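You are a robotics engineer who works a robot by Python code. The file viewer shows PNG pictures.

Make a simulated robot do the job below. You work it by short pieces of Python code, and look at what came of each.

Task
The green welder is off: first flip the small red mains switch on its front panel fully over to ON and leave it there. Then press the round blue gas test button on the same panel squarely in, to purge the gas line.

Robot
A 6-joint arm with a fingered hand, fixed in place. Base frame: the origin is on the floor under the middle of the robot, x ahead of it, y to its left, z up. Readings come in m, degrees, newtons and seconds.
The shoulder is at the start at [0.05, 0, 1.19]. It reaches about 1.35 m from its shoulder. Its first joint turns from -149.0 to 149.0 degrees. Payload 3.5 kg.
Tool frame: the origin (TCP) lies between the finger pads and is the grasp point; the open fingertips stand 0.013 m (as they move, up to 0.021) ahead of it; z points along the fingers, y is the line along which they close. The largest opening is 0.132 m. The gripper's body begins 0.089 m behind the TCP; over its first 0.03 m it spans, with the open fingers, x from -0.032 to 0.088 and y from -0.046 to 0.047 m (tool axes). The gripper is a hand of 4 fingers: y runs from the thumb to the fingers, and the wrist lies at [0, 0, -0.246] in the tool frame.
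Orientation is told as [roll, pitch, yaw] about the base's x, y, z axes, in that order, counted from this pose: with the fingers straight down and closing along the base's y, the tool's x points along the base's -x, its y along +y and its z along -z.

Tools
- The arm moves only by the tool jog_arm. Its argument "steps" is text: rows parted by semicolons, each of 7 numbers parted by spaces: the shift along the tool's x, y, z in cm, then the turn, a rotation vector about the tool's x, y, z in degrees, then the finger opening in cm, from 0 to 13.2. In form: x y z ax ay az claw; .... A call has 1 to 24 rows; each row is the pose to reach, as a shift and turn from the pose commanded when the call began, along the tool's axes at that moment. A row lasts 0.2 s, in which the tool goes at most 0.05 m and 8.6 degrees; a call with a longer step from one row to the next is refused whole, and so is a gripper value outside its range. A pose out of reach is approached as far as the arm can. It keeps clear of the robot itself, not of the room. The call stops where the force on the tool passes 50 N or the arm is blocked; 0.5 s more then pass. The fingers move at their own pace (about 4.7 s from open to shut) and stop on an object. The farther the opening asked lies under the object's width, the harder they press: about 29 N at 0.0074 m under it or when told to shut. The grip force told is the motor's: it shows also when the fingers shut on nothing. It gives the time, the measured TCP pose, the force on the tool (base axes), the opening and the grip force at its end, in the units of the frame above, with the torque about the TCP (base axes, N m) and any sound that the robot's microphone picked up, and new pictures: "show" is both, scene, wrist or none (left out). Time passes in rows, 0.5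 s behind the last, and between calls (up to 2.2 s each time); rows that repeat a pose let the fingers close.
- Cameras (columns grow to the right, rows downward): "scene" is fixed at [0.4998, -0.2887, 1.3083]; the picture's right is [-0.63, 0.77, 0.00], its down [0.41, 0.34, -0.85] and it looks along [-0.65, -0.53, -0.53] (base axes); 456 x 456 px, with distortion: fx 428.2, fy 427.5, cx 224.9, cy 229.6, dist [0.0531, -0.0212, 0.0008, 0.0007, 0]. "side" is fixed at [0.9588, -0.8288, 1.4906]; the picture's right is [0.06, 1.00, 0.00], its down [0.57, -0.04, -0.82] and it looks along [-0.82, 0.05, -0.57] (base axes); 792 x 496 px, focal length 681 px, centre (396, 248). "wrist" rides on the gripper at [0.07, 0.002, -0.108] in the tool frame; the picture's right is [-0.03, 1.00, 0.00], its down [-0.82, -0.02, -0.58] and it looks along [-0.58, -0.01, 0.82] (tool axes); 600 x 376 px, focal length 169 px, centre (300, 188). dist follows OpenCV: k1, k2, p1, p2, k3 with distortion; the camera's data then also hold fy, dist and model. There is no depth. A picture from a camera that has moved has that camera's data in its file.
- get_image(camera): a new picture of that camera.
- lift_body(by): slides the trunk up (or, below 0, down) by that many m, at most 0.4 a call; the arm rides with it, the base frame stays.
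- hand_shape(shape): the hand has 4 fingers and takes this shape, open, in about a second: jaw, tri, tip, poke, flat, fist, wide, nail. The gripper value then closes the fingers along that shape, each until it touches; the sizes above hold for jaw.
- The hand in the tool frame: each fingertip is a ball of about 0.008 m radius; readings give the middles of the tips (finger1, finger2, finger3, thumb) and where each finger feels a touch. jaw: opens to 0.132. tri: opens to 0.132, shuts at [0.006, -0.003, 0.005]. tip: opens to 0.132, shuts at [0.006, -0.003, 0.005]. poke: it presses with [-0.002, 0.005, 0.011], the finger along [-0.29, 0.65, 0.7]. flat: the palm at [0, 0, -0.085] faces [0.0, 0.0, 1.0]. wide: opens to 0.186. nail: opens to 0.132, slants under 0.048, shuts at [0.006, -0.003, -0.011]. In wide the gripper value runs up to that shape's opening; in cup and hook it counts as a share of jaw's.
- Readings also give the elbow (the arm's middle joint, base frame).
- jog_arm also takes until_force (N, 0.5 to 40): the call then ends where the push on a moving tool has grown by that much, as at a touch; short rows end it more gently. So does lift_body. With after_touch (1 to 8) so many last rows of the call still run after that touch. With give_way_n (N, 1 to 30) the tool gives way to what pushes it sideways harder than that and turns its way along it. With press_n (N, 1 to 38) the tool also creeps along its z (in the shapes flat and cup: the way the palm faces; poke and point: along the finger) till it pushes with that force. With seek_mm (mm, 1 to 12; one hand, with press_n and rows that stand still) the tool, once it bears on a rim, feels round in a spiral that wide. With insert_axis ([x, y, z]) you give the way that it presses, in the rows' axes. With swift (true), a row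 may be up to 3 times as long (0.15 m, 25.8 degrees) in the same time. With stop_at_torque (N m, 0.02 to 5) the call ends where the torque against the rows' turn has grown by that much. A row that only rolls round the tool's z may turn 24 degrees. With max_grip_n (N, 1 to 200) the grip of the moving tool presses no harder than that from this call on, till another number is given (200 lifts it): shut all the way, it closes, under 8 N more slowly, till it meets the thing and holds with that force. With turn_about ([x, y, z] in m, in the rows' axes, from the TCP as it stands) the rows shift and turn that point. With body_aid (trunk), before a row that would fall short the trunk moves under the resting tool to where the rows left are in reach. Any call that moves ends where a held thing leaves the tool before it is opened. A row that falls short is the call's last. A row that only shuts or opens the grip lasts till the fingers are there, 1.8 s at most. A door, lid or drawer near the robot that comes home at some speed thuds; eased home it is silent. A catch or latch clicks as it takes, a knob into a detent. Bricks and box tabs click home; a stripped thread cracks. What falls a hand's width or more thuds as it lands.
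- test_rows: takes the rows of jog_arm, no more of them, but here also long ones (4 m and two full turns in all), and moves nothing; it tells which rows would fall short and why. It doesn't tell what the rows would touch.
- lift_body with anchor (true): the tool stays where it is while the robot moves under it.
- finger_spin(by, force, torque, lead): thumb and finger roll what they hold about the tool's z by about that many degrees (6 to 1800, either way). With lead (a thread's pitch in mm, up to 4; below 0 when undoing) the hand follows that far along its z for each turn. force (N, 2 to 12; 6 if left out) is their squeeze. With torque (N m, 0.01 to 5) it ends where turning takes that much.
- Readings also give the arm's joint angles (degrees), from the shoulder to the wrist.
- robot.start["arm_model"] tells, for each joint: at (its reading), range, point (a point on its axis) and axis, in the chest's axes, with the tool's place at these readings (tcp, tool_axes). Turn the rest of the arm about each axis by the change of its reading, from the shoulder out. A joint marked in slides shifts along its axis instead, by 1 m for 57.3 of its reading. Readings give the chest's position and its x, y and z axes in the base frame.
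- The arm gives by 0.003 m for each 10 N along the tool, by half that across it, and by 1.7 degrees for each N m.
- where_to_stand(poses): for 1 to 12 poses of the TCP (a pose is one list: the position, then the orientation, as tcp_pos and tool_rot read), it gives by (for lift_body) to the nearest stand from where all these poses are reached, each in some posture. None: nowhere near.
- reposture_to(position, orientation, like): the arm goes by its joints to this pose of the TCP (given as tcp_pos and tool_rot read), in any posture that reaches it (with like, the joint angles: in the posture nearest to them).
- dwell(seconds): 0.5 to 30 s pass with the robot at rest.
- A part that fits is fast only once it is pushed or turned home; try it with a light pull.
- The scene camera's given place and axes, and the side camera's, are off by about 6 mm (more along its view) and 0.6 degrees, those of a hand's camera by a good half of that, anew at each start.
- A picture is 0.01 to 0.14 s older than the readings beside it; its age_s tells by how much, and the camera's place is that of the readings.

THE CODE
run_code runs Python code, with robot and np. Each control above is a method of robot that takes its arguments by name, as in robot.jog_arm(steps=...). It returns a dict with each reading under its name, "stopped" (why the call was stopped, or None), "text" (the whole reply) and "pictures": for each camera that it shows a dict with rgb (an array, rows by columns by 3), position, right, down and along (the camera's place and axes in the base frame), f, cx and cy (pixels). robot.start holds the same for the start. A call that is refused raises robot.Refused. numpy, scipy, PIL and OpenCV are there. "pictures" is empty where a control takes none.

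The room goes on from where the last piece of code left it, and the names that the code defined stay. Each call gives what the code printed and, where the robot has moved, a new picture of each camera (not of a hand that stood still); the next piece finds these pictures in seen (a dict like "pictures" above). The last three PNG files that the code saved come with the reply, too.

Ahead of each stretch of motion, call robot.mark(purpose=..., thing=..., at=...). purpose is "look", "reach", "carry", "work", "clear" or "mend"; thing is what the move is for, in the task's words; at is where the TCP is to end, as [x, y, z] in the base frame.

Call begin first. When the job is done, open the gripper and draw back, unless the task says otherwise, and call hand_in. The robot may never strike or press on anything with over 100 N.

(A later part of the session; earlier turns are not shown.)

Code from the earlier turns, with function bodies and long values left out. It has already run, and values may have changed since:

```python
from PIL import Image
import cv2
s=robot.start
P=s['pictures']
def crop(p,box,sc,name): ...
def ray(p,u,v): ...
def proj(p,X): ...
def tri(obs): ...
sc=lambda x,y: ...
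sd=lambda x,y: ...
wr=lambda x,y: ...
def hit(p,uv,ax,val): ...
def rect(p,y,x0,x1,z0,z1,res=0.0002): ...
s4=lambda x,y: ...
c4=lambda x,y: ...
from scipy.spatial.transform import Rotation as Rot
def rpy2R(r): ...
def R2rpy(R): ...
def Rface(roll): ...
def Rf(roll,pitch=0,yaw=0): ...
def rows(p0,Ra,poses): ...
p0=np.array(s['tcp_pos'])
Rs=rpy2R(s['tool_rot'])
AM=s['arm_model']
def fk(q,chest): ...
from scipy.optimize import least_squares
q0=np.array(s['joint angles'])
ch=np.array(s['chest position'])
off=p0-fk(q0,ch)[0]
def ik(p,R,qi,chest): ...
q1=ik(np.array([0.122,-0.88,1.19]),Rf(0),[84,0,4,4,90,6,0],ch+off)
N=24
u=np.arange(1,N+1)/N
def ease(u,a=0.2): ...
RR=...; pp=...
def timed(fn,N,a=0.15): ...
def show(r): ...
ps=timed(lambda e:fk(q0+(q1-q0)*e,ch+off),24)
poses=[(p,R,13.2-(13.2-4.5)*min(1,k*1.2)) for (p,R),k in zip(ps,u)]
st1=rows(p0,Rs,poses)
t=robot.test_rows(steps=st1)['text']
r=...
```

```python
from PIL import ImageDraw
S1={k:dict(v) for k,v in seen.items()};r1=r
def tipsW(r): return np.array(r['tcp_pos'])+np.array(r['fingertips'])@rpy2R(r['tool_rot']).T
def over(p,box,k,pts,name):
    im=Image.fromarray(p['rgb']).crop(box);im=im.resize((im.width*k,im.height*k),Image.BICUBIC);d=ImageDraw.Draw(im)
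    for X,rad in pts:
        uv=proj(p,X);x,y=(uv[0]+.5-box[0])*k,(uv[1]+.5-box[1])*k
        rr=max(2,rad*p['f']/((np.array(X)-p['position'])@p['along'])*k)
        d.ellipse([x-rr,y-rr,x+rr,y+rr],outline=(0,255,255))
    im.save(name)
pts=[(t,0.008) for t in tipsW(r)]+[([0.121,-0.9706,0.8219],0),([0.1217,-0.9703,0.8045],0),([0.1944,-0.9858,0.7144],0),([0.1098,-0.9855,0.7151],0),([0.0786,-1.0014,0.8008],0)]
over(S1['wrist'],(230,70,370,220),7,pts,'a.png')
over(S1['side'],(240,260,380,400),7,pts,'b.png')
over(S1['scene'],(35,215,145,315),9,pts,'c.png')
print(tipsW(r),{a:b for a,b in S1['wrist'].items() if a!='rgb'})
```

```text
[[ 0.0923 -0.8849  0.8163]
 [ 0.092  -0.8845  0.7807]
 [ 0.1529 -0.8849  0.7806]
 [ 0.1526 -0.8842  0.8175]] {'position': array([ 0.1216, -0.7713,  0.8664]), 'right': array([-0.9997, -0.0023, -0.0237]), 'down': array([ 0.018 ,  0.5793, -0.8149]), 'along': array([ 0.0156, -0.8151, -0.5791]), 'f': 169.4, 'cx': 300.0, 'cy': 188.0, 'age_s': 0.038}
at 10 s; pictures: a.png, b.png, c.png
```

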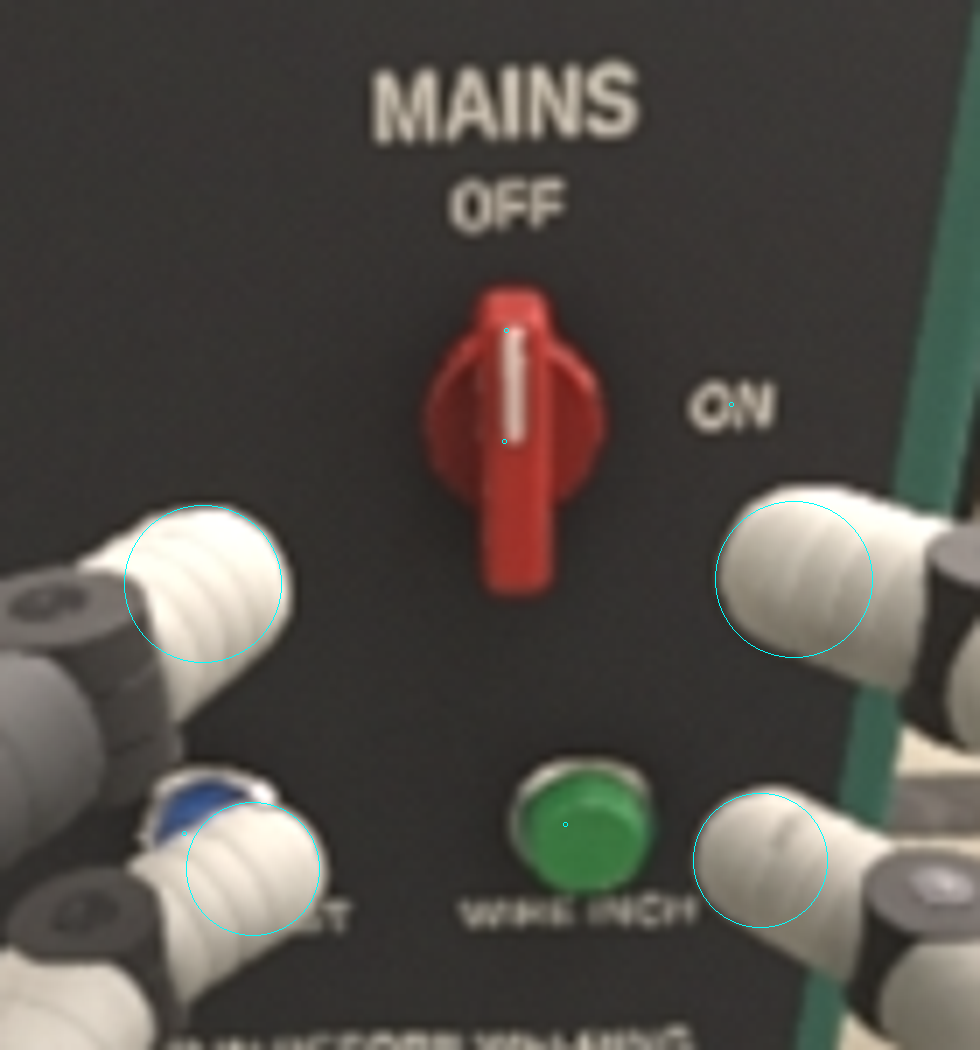

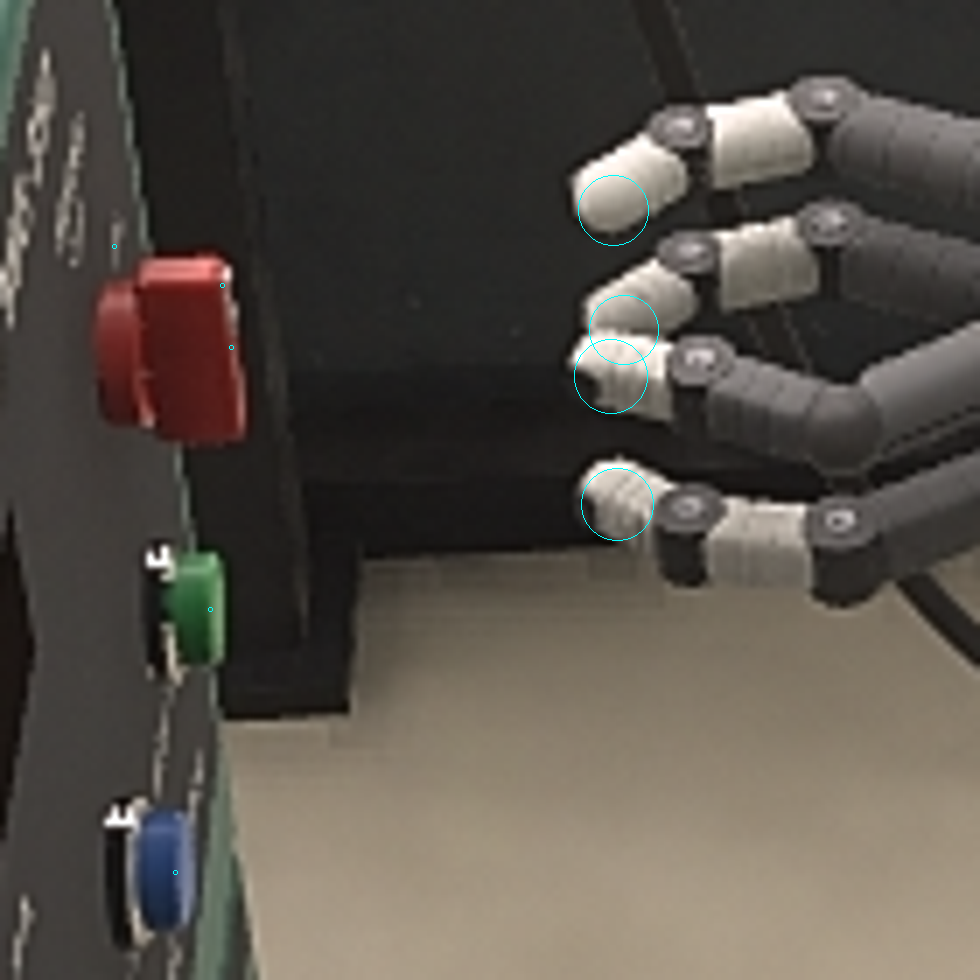

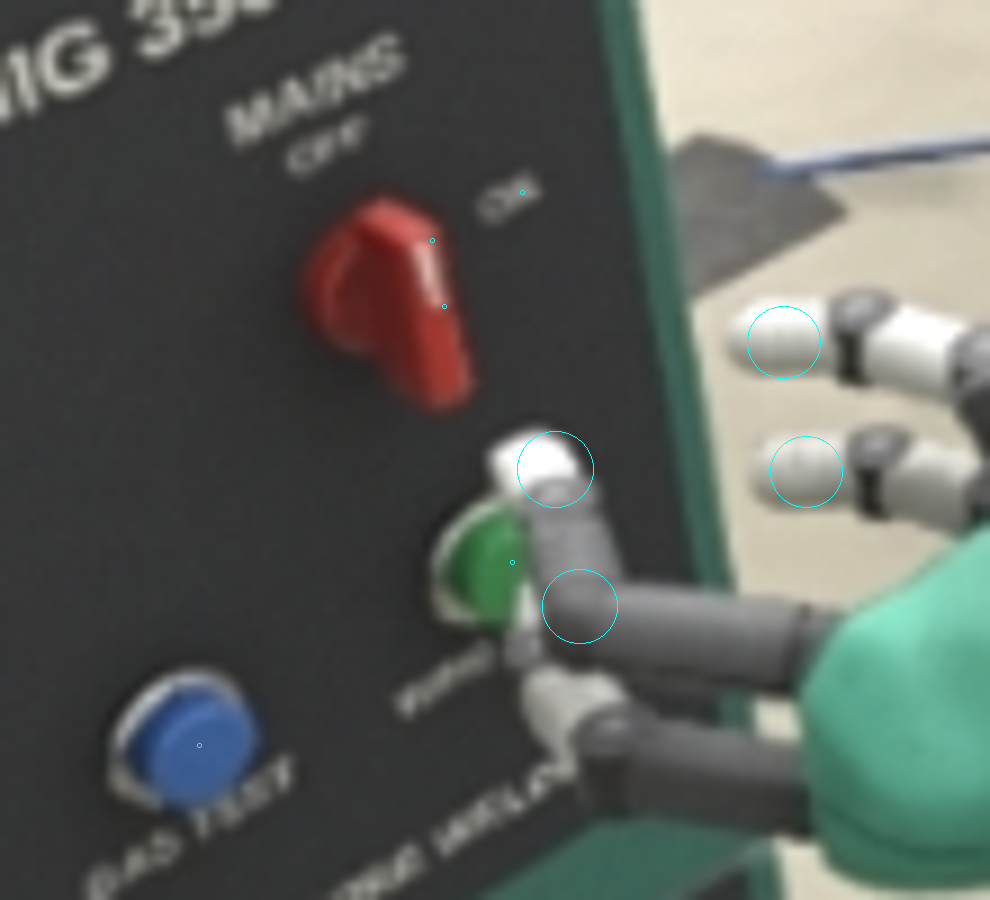

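```python
over(S1['wrist'],(0,0,400,260),3,[],'a.png')
w1=lambda x,y:('w1',(230+x/7-.5,70+y/7-.5))
d1=lambda x,y:('side',(240+x/7-.5,260+y/7-.5))
c1=lambda x,y:('scene',(35+x/9-.5,215+y/9-.5))
c0=lambda x,y:('scene',sc(x,y)[1]);d0=lambda x,y:('side',sd(x,y)[1]);w0=lambda x,y:('w0',wr(x,y)[1])
cams={'scene':(P['scene'],0),'side':(P['side'],1),'w0':(P['wrist'],2),'w1':(S1['wrist'],2)}
T=tipsW(r1)
known=[(T[0],[w1(797,577),d1(612,199),c1(766,336)]),(T[1],[w1(762,856),d1(621,320),c1(787,468)]),(T[2],[w1(260,868),d1(615,495)]),(T[3],[w1(211,584),d1(608,366),c1(530,466)])]
feat={'wt':[w1(514,325),d1(226,268),c1(423,241),w0(613,503)],
'wb':[w1(514,444),d1(234,335),c1(436,310),w0(648,462)],
'hb':[w1(519,594),d1(243,438),c1(450,403),w0(699,392)],
'green':[w1(589,843),d1(211,608),c0(646,686)],
'blue':[d1(178,872),c1(207,750)],
'ON':[w1(733,406),c1(510,198),d1(116,232),w0(508,392)],
'OFF':[w1(508,206),c1(327,146),w0(500,542)],
'MAINS':[w1(506,103),c1(316,90),w0(462,585)],
'TR':[c0(679,62),w0(120,668),('w1',(378.5,15))],
'dTR':[c0(124,470),d0(209,365),('w1',(206,83))],
'dBR':[c0(161,587),d0(224,460),('w1',(216,119))]}
names=list(feat);planar=['ON','OFF','MAINS','TR','dTR','dBR']
def adj(c,v):
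    p,i=cams[c];e=v[6*i:6*i+6];B=np.stack([p['right'],p['down'],p['along']],1)
    B2=B@Rot.from_rotvec(e[3:]).as_matrix();o=dict(p)
    o.update(position=p['position']+B@e[:3],right=B2[:,0],down=B2[:,1],along=B2[:,2]);return o
def BA():
    names=list(feat)
    def f(v):
        C={c:adj(c,v) for c in cams};res=[]
        sig=np.array(([.004,.004,.007]+[.007]*3)*2+[.002,.002,.004]+[.004]*3)
        res+=list(v[:18]/sig)
        for X,ob in known:
            for c,uv in ob: res+=list((proj(C[c],X)-uv)/(1.2 if c[0]=='w' else .8))
        for j,n in enumerate(names):
            X=v[20+3*j:23+3*j]
            for c,uv in feat[n]: res+=list((proj(C[c],X)-uv)/.5)
            if n in planar: res.append((X[1]-v[18]-v[19]*(X[0]-.12))/.0003)
        return np.array(res)
    v0=np.r_[np.zeros(18),-1,0,np.concatenate([tri([(cams[c][0],uv) for c,uv in feat[n]])[0] for n in names])]
    o=least_squares(f,v0,x_scale=0.01);v=o.x
    print('rms',np.sqrt(np.mean(o.fun**2)),v[:18].reshape(3,6),'plane',v[18],np.degrees(v[19]))
    F={n:v[20+3*j:23+3*j] for j,n in enumerate(names)}
    for n in F: print(n,F[n])
    return v,F
v,F=BA()
W=adj('w1',v)
print([hit(W,w1(*a)[1],1,F['wb'][1]) for a in((482,480),(553,480))],[hit(W,w1(*a)[1],1,v[18]+.009) for a in((425,425),(607,425))])
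```

```text
rms 0.5176203402156309 [[ 0.0026  0.0006 -0.0044  0.0021  0.0028 -0.0055]
 [-0.0012  0.0005  0.0057 -0.0024  0.0014  0.0023]
 [-0.0005  0.0001  0.0004 -0.0023  0.0008 -0.0013]] plane -0.999089247656184 0.1112207795964038
wt [ 0.1203 -0.9683  0.8224]
wb [ 0.1207 -0.9686  0.804 ]
hb [ 0.1206 -0.9703  0.7758]
green [ 0.1047 -0.9856  0.709 ]
blue [ 0.1891 -0.9857  0.7074]
ON [ 0.0787 -0.9992  0.8007]
OFF [ 0.1209 -0.9992  0.8351]
MAINS [ 0.1209 -0.9992  0.8502]
TR [ 0.0468 -0.9991  0.9045]
dTR [ 0.2309 -0.9988  0.8533]
dBR [ 0.2306 -0.9988  0.815 ]
[array([ 0.126 , -0.9686,  0.7979]), array([ 0.1141, -0.9686,  0.7977])] [array([ 0.1366, -0.9901,  0.8008]), array([ 0.1034, -0.9901,  0.8001])]
at 10 s; pictures: a.png
```

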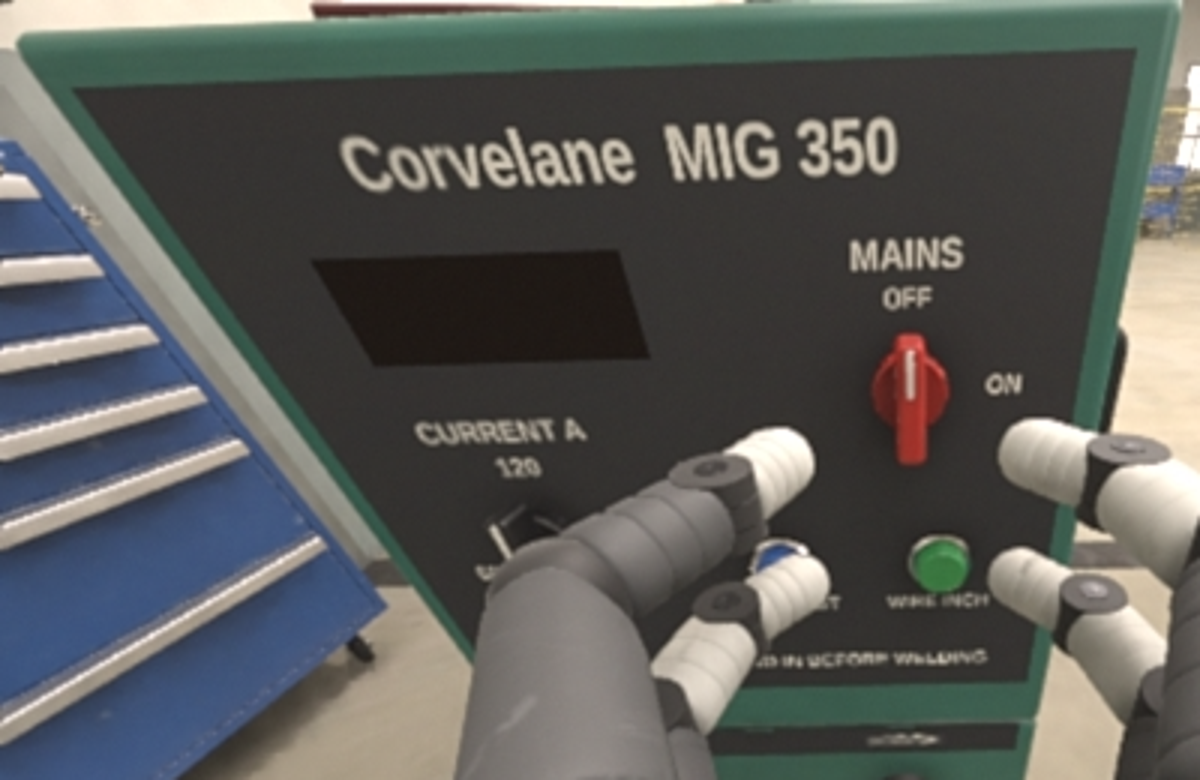

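```python
robot.mark(purpose='reach',thing='red mains switch',at=[0.1205,-0.975,0.800])
N=8;e=ease(np.arange(1,N+1)/N,0.35)
st='; '.join(f"0 {0.23*k:.3f} {9.5*k:.3f} 0 0 0 {4.5-1.7*k:.2f}" for k in e)
r=robot.jog_arm(steps=st,show='both');show(r)
sd_=robot.get_image(camera='side')['pictures']['side']
over(r['pictures']['wrist'],(220,100,380,260),6,[],'a.png')
over(sd_,(230,260,350,380),8,[],'b.png')
over(r['pictures']['scene'],(35,205,145,305),9,[],'c.png')
```

```text
time_s: 12.4
tcp_pos: [0.1207, -0.9739, 0.7985]
tool_rot: [28.7, 89.8, 118.9]
contact_force: [0.8, -0.1, 0.1]
torque: [0.0, 0.01, 0.01]
finger_gap: 0.0294
gripper_force: 0.0
shape: jaw
fingertips: [[0.0178, 0.0227, 0.005], [-0.0177, 0.0215, 0.0052], [-0.0178, -0.0216, 0.005], [0.0178, -0.0223, 0.0047]]
joint angles: [84.5, 0.0, 7.2, 7.2, 92.6, 5.3, -2.7]
elbow: [0.1115, -0.6295, 0.8008]
joints allow a turn about the tool's z of: [170.0, -170.0]
trunk travel left (down, up): [-0.465, 0.505]
chest position: [0.0012, 0.0, 0.8006]
chest axes: [[1.0, 0.0, 0.0], [0.0, 1.0, 0.0], [0.0, 0.0, 1.0]]
at 12 s; pictures: scene, wrist, side, a.png, b.png, c.png
```

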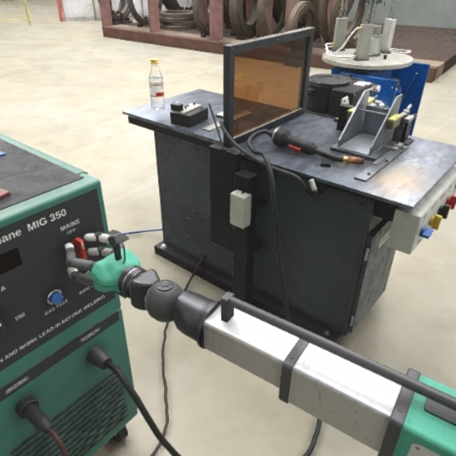

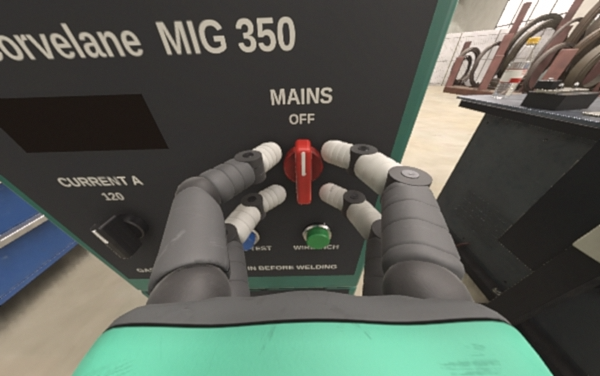

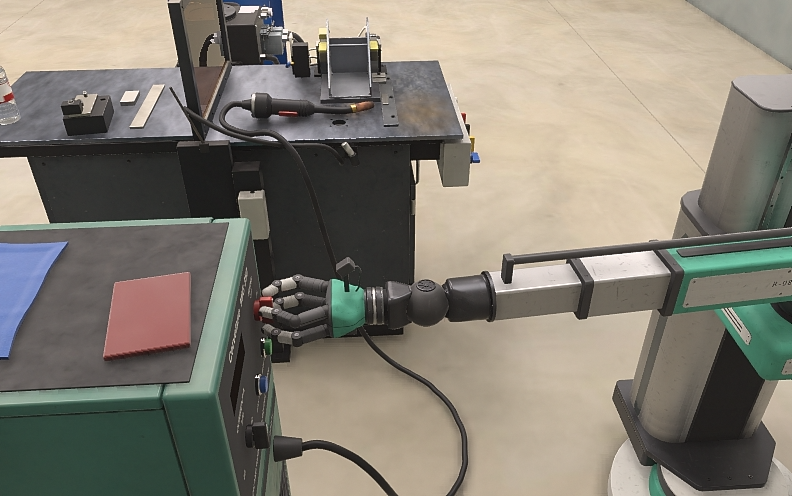

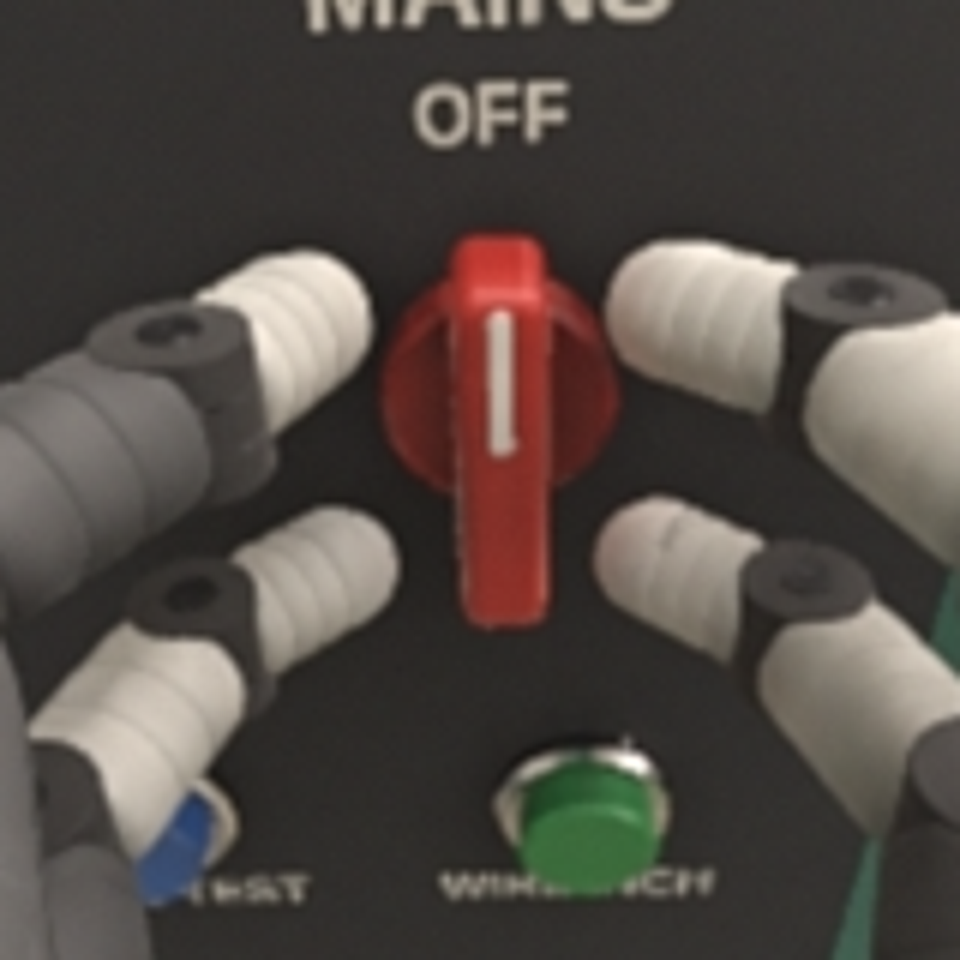

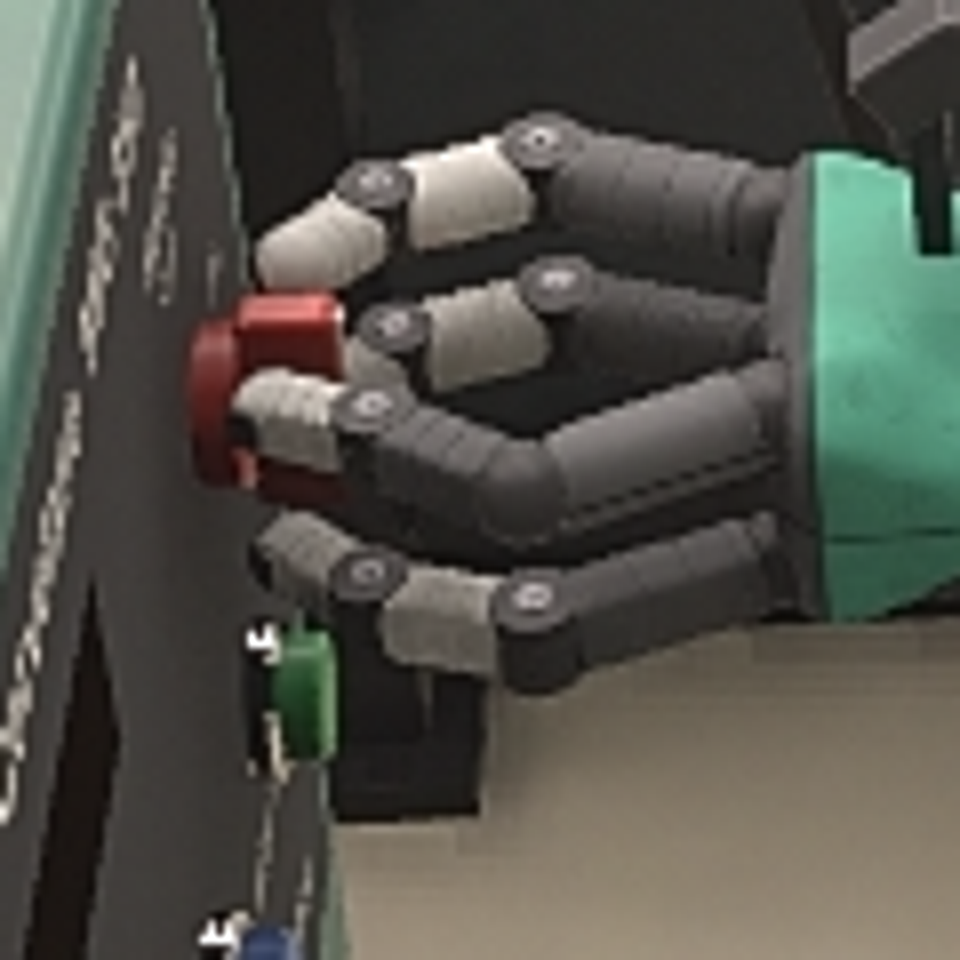

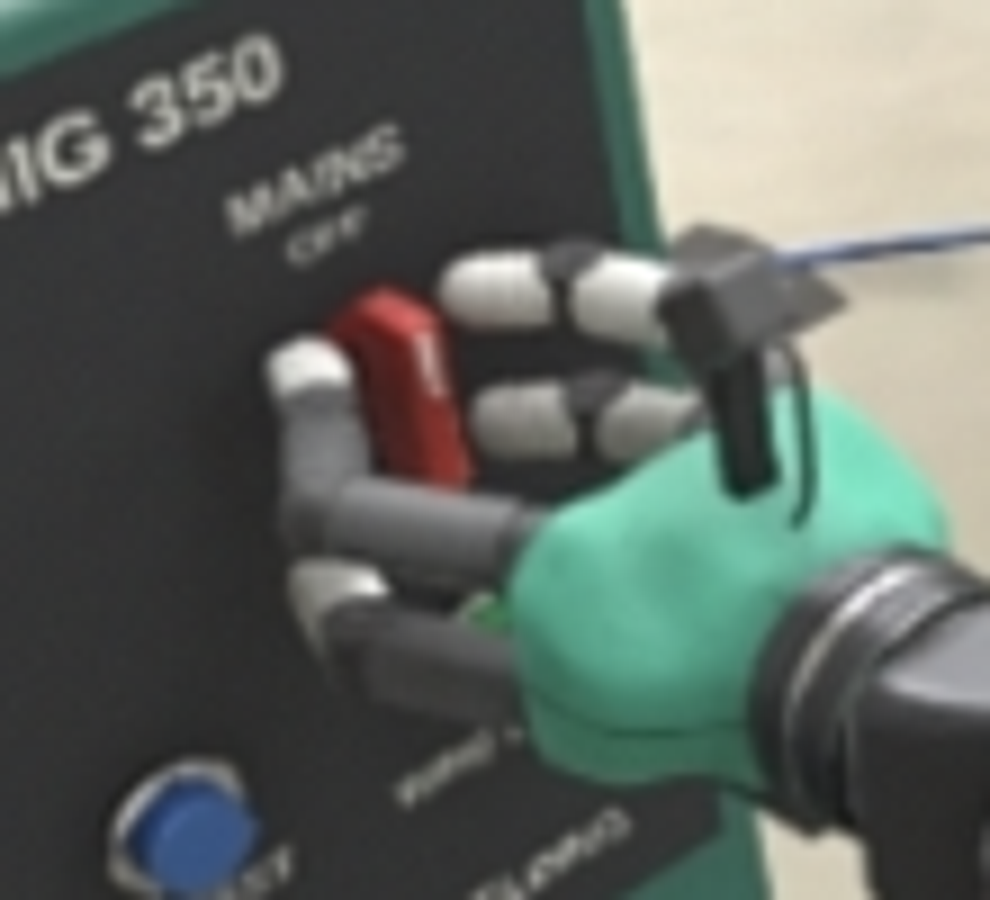

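```python
S2={k:dict(v) for k,v in seen.items()};r2=r
robot.mark(purpose='work',thing='red mains switch',at=[0.120,-0.975,0.800])
r=robot.jog_arm(steps="0 0.07 0 0 0 0 2.2; 0 0.07 0 0 0 0 0",max_grip_n=20);show(r)
if r['stopped'] is None and 0.006<r['finger_gap']<0.015:
    N=15;e=ease(np.arange(1,N+1)/N,0.25)
    r=robot.jog_arm(steps='; '.join(f"0 0 0 0 0 {90*k:.2f} 0" for k in e),stop_at_torque=0.8,show='both');show(r)
    over(r['pictures']['wrist'],(220,100,380,260),6,[],'a.png')
    over(r['pictures']['scene'],(0,205,145,315),7,[],'c.png')
```

```text
time_s: 14.1
tcp_pos: [0.1208, -0.9747, 0.7984]
tool_rot: [36.4, 89.7, 126.7]
contact_force: [1.9, -2.7, 0.1]
torque: [0.0, 0.04, 0.04]
finger_gap: 0.0122
gripper_force: 20.1
shape: jaw
fingertips: [[0.0183, 0.0107, 0.003], [-0.0182, 0.011, 0.0031], [-0.018, -0.0105, 0.0032], [0.0184, -0.0104, 0.0039]]
touch: [[0.0194, 0.0059, 0.0028], [-0.0184, 0.005, 0.0029], [-0.0178, -0.0042, 0.0028], [0.0184, -0.0049, 0.0042]]
joint angles: [84.6, 0.0, 7.2, 7.2, 92.8, 5.2, -3.0]
elbow: [0.1109, -0.6282, 0.7992]
joints allow a turn about the tool's z of: [170.0, -170.0]
trunk travel left (down, up): [-0.465, 0.505]
chest position: [0.0013, 0.0, 0.8007]
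chest axes: [[1.0, 0.0, -0.0001], [0.0, 1.0, 0.0001], [0.0001, -0.0001, 1.0]]
time_s: 17.3
tcp_pos: [0.1221, -0.9743, 0.8006]
tool_rot: [-89.9, 0.5, 0.1]
contact_force: [2.6, -2.5, 8.5]
torque: [-0.09, 0.11, 0.04]
finger_gap: 0.012
gripper_force: 20.4
shape: jaw
fingertips: [[0.018, 0.0092, 0.003], [-0.0186, 0.0094, 0.0017], [-0.0182, -0.0106, 0.0032], [0.0184, -0.0104, 0.0039]]
touch: [[0.0175, 0.0048, 0.0029], [-0.0182, 0.0049, 0.0019], [-0.0175, -0.0061, 0.0027], [0.0179, -0.0057, 0.0039]]
joint angles: [84.5, 0.0, 7.2, 7.2, 91.2, 5.4, 88.4]
elbow: [0.1084, -0.6272, 0.8025]
joints allow a turn about the tool's z of: [80.0, -260.0]
trunk travel left (down, up): [-0.465, 0.505]
chest position: [0.0012, 0.0004, 0.8007]
chest axes: [[1.0, 0.0, 0.0], [0.0, 1.0, -0.0006], [0.0, 0.0006, 1.0]]
heard: click
at 17 s; pictures: scene, wrist, side, a.png, c.png
```

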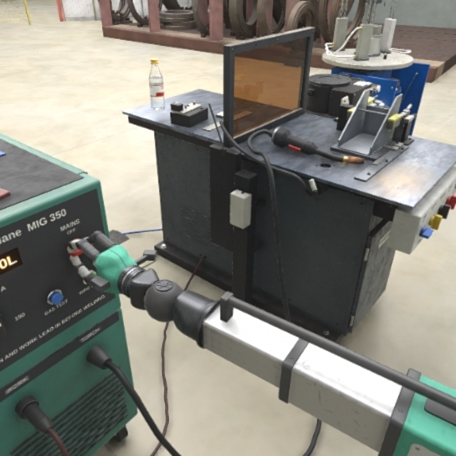

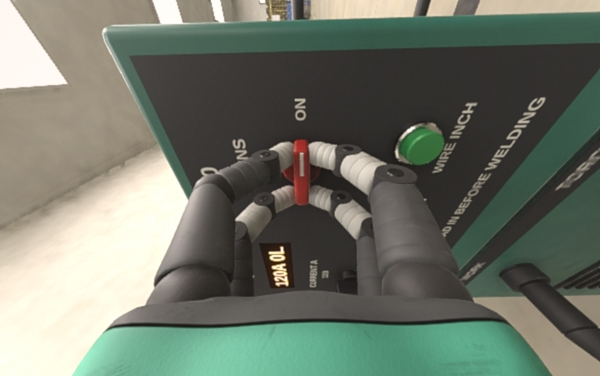

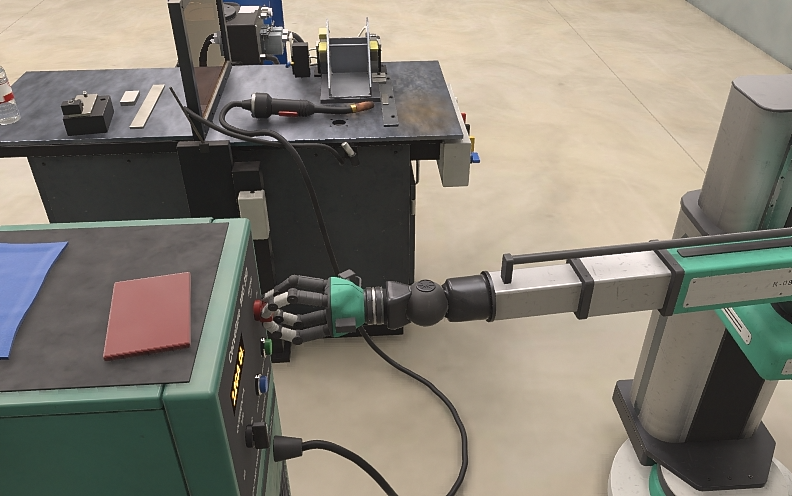

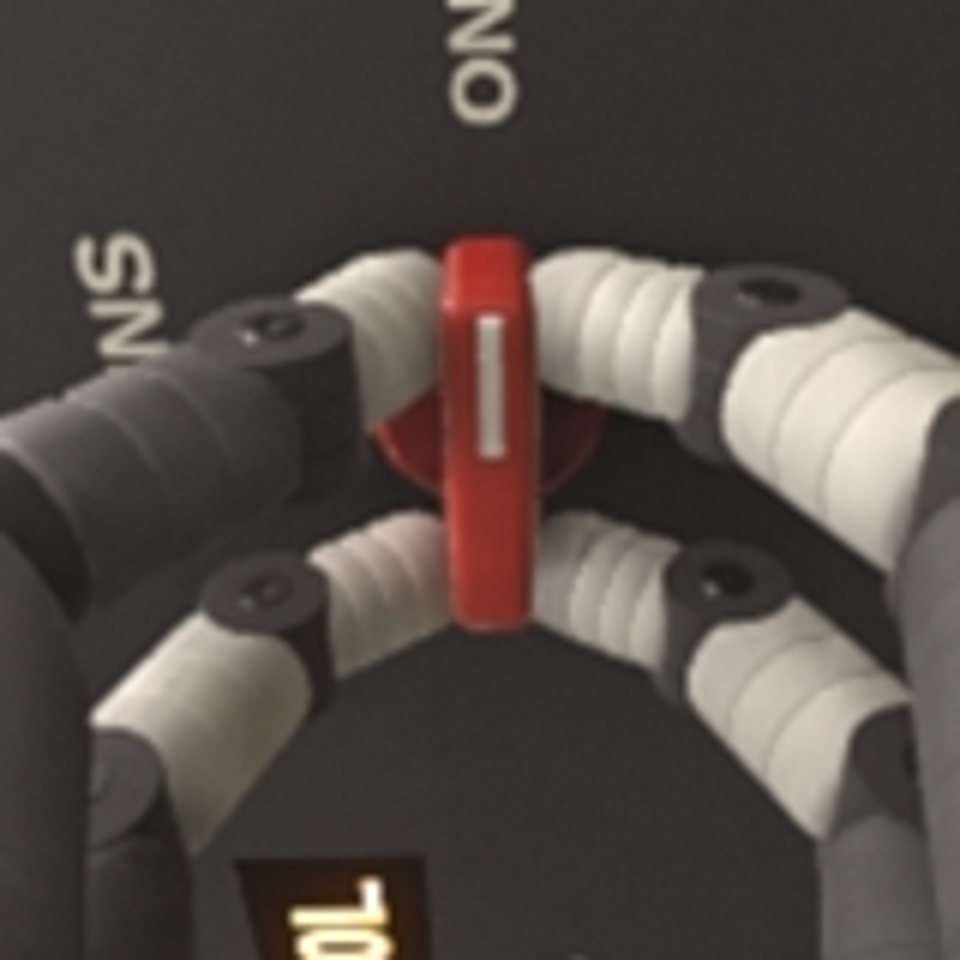

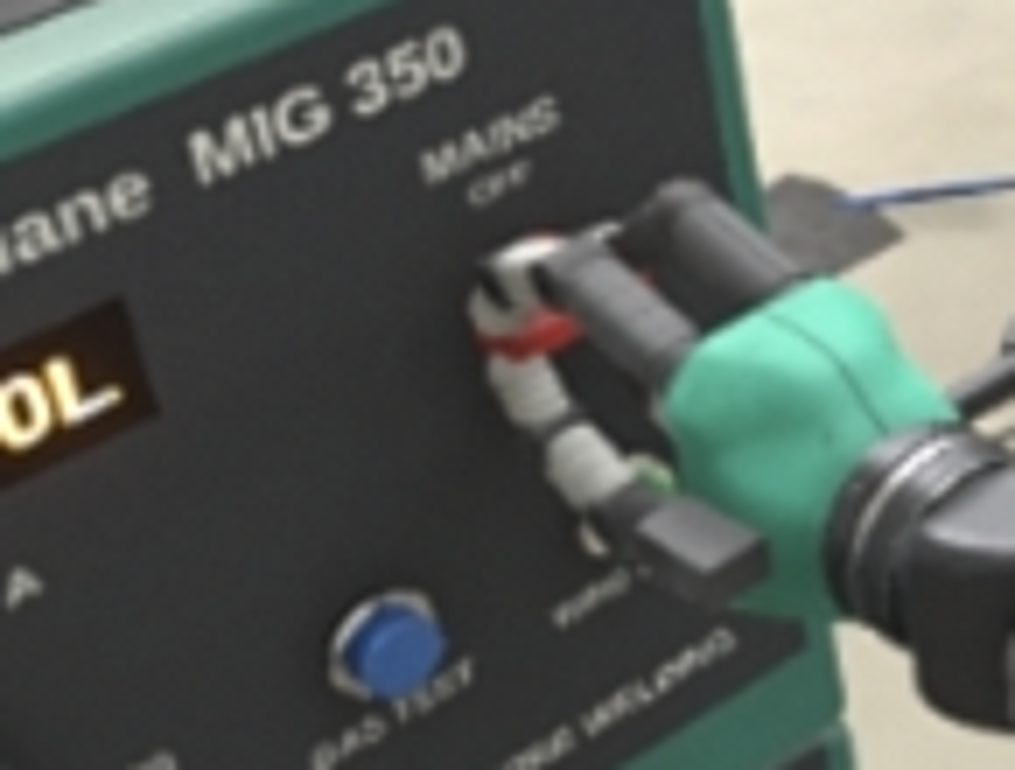

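```python
S3={k:dict(v) for k,v in seen.items()};r3=r
robot.mark(purpose='clear',thing='red mains switch',at=[0.120,-0.905,0.800])
N=6;e=ease(np.arange(1,N+1)/N,0.35)
r=robot.jog_arm(steps="0 0 0 0 0 0 3; "+'; '.join(f"0 0 {-7*k:.2f} 0 0 0 3" for k in e));show(r)
if r['stopped'] is None:
    robot.mark(purpose='reach',thing='blue gas test button',at=[0.189,-0.95,0.708])
    r=robot.hand_shape(shape='poke');show(r)
    over(robot.get_image(camera='side')['pictures']['side'],(230,240,430,410),5,[(t,.008) for t in tipsW(r)],'b.png')
    over(robot.get_image(camera='scene')['pictures']['scene'],(30,215,190,335),6,[(t,.008) for t in tipsW(r)],'c.png')
```

```text
time_s: 20.3
tcp_pos: [0.1211, -0.9042, 0.7988]
tool_rot: [-89.9, 0.3, 0.1]
contact_force: [-0.3, 1.1, -0.1]
torque: [0.0, 0.01, 0.0]
finger_gap: 0.0311
gripper_force: 0.1
shape: jaw
fingertips: [[0.0172, 0.0221, 0.0051], [-0.0175, 0.0232, 0.0041], [-0.0182, -0.0228, 0.005], [0.0176, -0.0231, 0.0047]]
joint angles: [83.9, 0.0, 5.2, 5.2, 90.9, 6.0, 88.8]
elbow: [0.1113, -0.5564, 0.8001]
joints allow a turn about the tool's z of: [80.0, -260.0]
trunk travel left (down, up): [-0.465, 0.505]
chest position: [0.0012, 0.0, 0.8007]
chest axes: [[1.0, 0.0, 0.0], [0.0, 1.0, 0.0], [0.0, 0.0, 1.0]]
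time_s: 21.9
tcp_pos: [0.1211, -0.9045, 0.7987]
tool_rot: [-89.9, 0.3, 0.1]
contact_force: [0.0, 0.9, -0.4]
torque: [0.01, 0.01, 0.01]
finger_gap: 0.0
gripper_force: 0.1
shape: poke
fingertips: [[0.0171, 0.0095, -0.0302], [-0.0175, 0.0089, -0.0312], [-0.0177, -0.01, -0.0309], [0.001, -0.0018, 0.0043]]
joint angles: [83.9, 0.0, 5.2, 5.2, 91.0, 6.0, 88.7]
elbow: [0.1113, -0.5564, 0.8001]
trunk travel left (down, up): [-0.465, 0.505]
chest position: [0.0012, 0.0, 0.8006]
chest axes: [[1.0, 0.0, 0.0], [0.0, 1.0, 0.0], [0.0, 0.0, 1.0]]
at 22 s; pictures: scene, wrist, side, b.png, c.png
```

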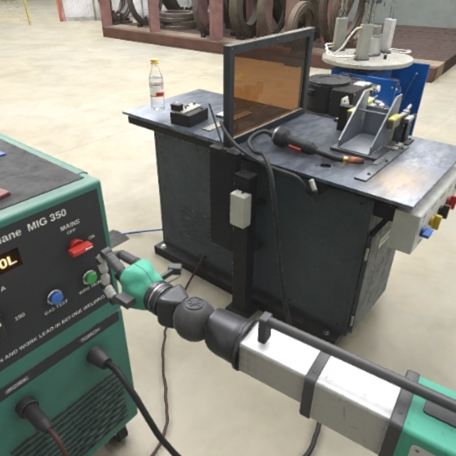

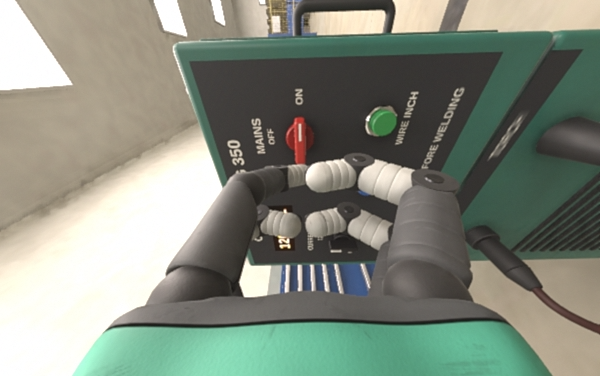

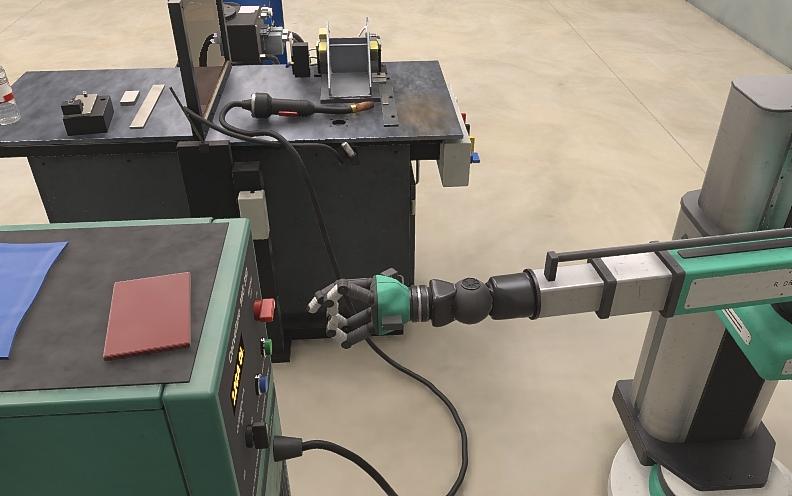

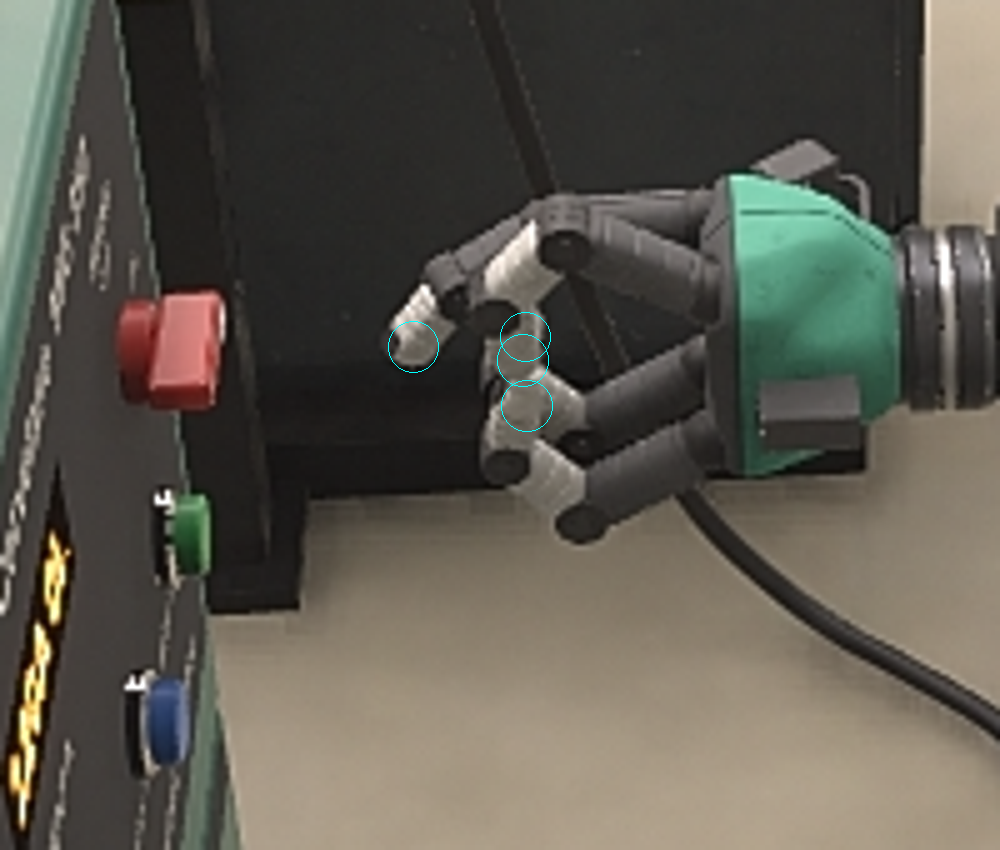

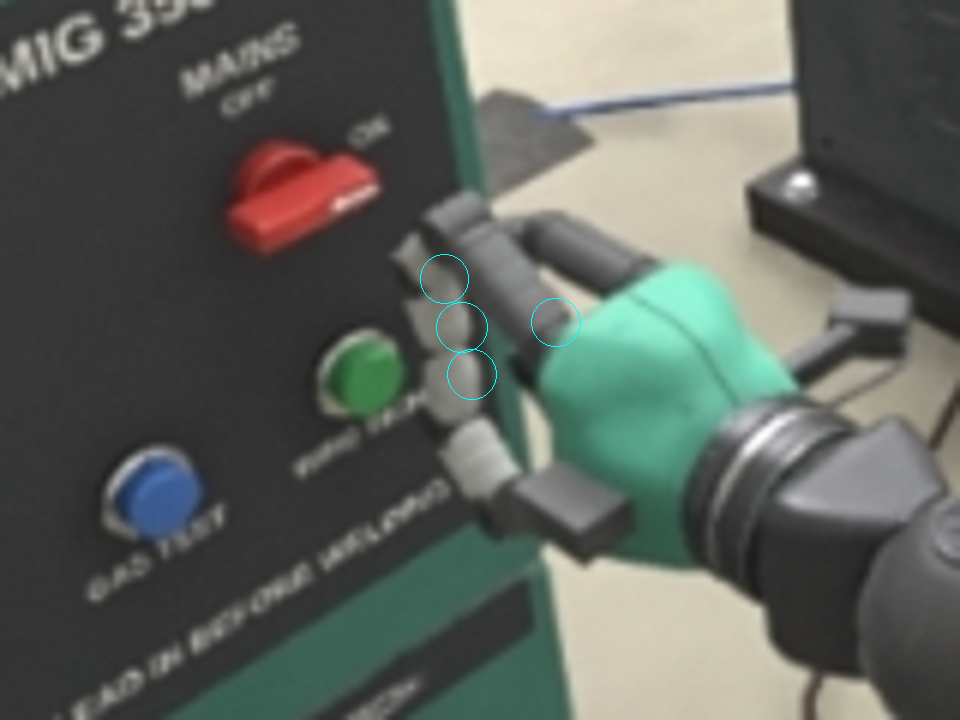

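```python
S4={k:dict(v) for k,v in seen.items()};r4=r
cams['w2']=(S2['wrist'],2);cams['w3']=(S3['wrist'],2);cams['w4']=(S4['wrist'],2)
ims=[]
for c in ('scene','w1','w2','w4'):
    a=rect(adj(c,v),-0.9855,0.08,0.22,0.683,0.733,0.00016).copy()
    for n in('green','blue'):
        x,y=int((0.22-F[n][0])/0.00016),int((0.733-F[n][2])/0.00016)
        cv2.circle(a,(x,y),int(0.0125/0.00016),(255,255,0),1);cv2.circle(a,(x,y),2,(255,255,0),1)
    ims.append(a)
Image.fromarray(np.vstack(ims)).save('a.png')
for c in('w1','w2','w3','w4'): print(cams[c][0]['position'])
W=adj('w4',v);print(hit(W,(298.5,96),1,-0.9991))
```

```text
[ 0.1216 -0.7713  0.8664]
[ 0.1192 -0.8661  0.8672]
[ 0.0516 -0.8676  0.7973]
[ 0.0504 -0.7959  0.7976]
[ 0.0755 -0.9991  0.7996]
at 22 s; pictures: a.png
```

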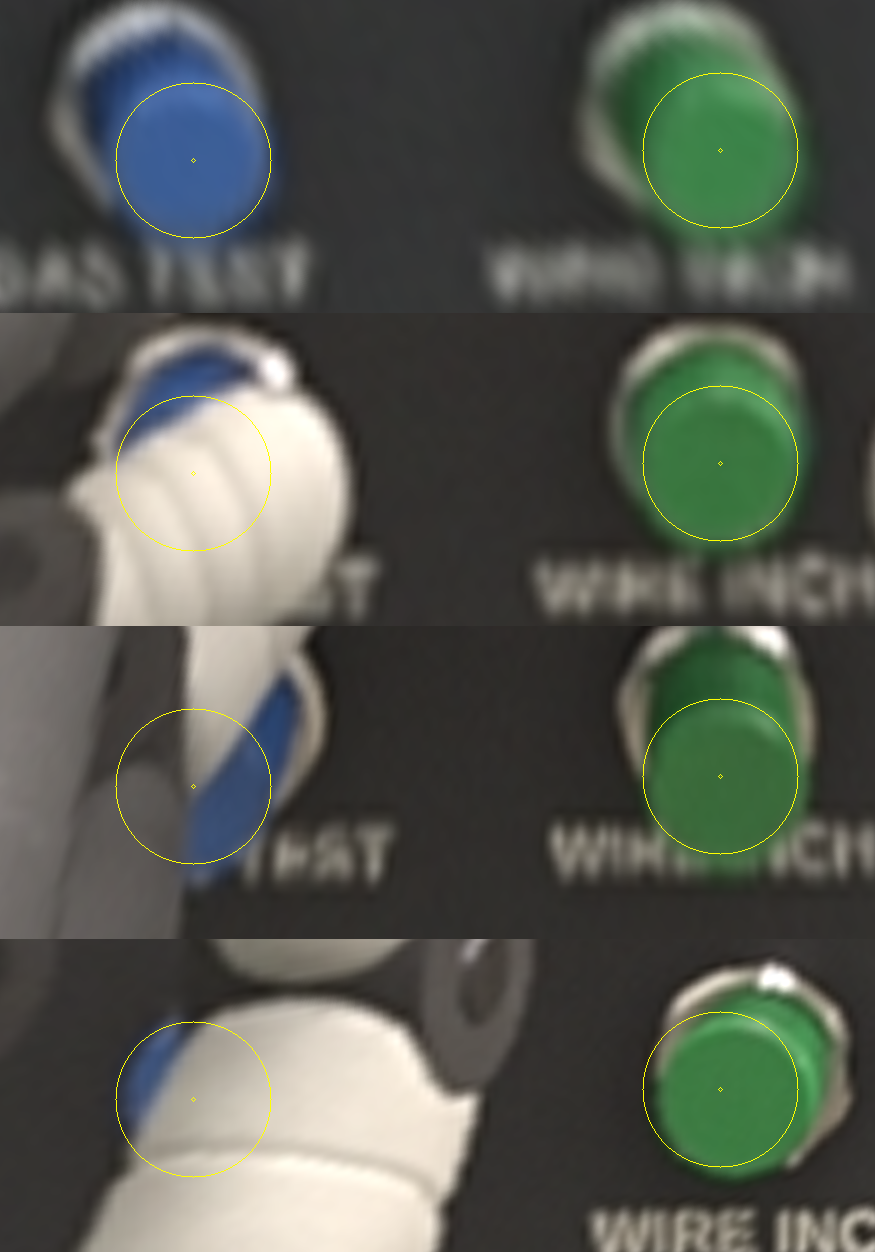

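```python
robot.mark(purpose='reach',thing='blue gas test button',at=[0.189,-0.958,0.7065])
r=robot.lift_body(by=-0.092);show(r)
dx=(0.1893-r['tcp_pos'][0])*100;dz=(r['tcp_pos'][1]+0.958)*100
N=8;uu=np.arange(1,N+1)/N
ex=ease(np.minimum(1,uu*1.2),0.35);ez=ease(uu,0.4)
st='; '.join(f"{-dx*a:.3f} 0 {dz*b:.3f} 0 0 0 0" for a,b in zip(ex,ez))
r=robot.jog_arm(steps=st);show(r)
B=np.array([0.1885,-0.985,0.707])
def views(r):
    for c,box,k,n,i in(('side',(220,310,340,430),8,'b.png',1),('scene',(0,230,120,340),8,'c.png',0),('wrist',(220,100,400,270),5,'a.png',2)):
        cams['t']=(robot.get_image(camera=c)['pictures'][c],i)
        t=tipsW(r)[3]
        over(adj('t',v),box,k,[(t,.008),([t[0],-0.985,t[2]],0)],n)
views(r);print(tipsW(r))
```

```text
time_s: 23.5
tcp_pos: [0.1207, -0.9036, 0.7074]
tool_rot: [-89.9, 0.3, 0.1]
contact_force: [0.7, -0.6, -0.3]
torque: [-0.02, 0.0, -0.01]
finger_gap: 0.0
gripper_force: 0.0
shape: poke
fingertips: [[0.0179, 0.0112, -0.0334], [-0.0187, 0.0113, -0.0332], [-0.0182, -0.0112, -0.033], [0.0001, -0.0004, 0.0051]]
joint angles: [83.9, 0.0, 5.2, 5.2, 91.1, 6.0, 88.6]
elbow: [0.1106, -0.5581, 0.7079]
trunk travel left (down, up): [-0.373, 0.597]
chest position: [0.0002, 0.0008, 0.7083]
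chest axes: [[1.0, 0.0, 0.0], [0.0, 1.0, 0.0], [0.0, 0.0, 1.0]]
time_s: 25.4
tcp_pos: [0.1886, -0.9591, 0.7079]
tool_rot: [-89.8, 0.3, 0.2]
contact_force: [0.0, 0.0, -0.2]
torque: [-0.03, -0.03, 0.0]
finger_gap: 0.0
gripper_force: 0.0
shape: poke
fingertips: [[0.0179, 0.0112, -0.0334], [-0.0187, 0.0113, -0.0332], [-0.0182, -0.0112, -0.033], [0.0001, -0.0004, 0.0051]]
joint angles: [79.0, 0.0, 7.0, 7.0, 90.8, 10.9, 88.9]
elbow: [0.1701, -0.6158, 0.708]
joints allow a turn about the tool's z of: [80.0, -260.0]
trunk travel left (down, up): [-0.373, 0.597]
chest position: [0.0002, 0.0008, 0.7084]
chest axes: [[1.0, 0.0, 0.0], [0.0, 1.0, 0.0], [0.0, 0.0, 1.0]]
[[ 0.1705 -0.9257  0.6969]
 [ 0.2071 -0.9258  0.6966]
 [ 0.2067 -0.9261  0.7191]
 [ 0.1885 -0.9642  0.7083]]
at 25 s; pictures: scene, wrist, side, b.png, c.png, a.png
```

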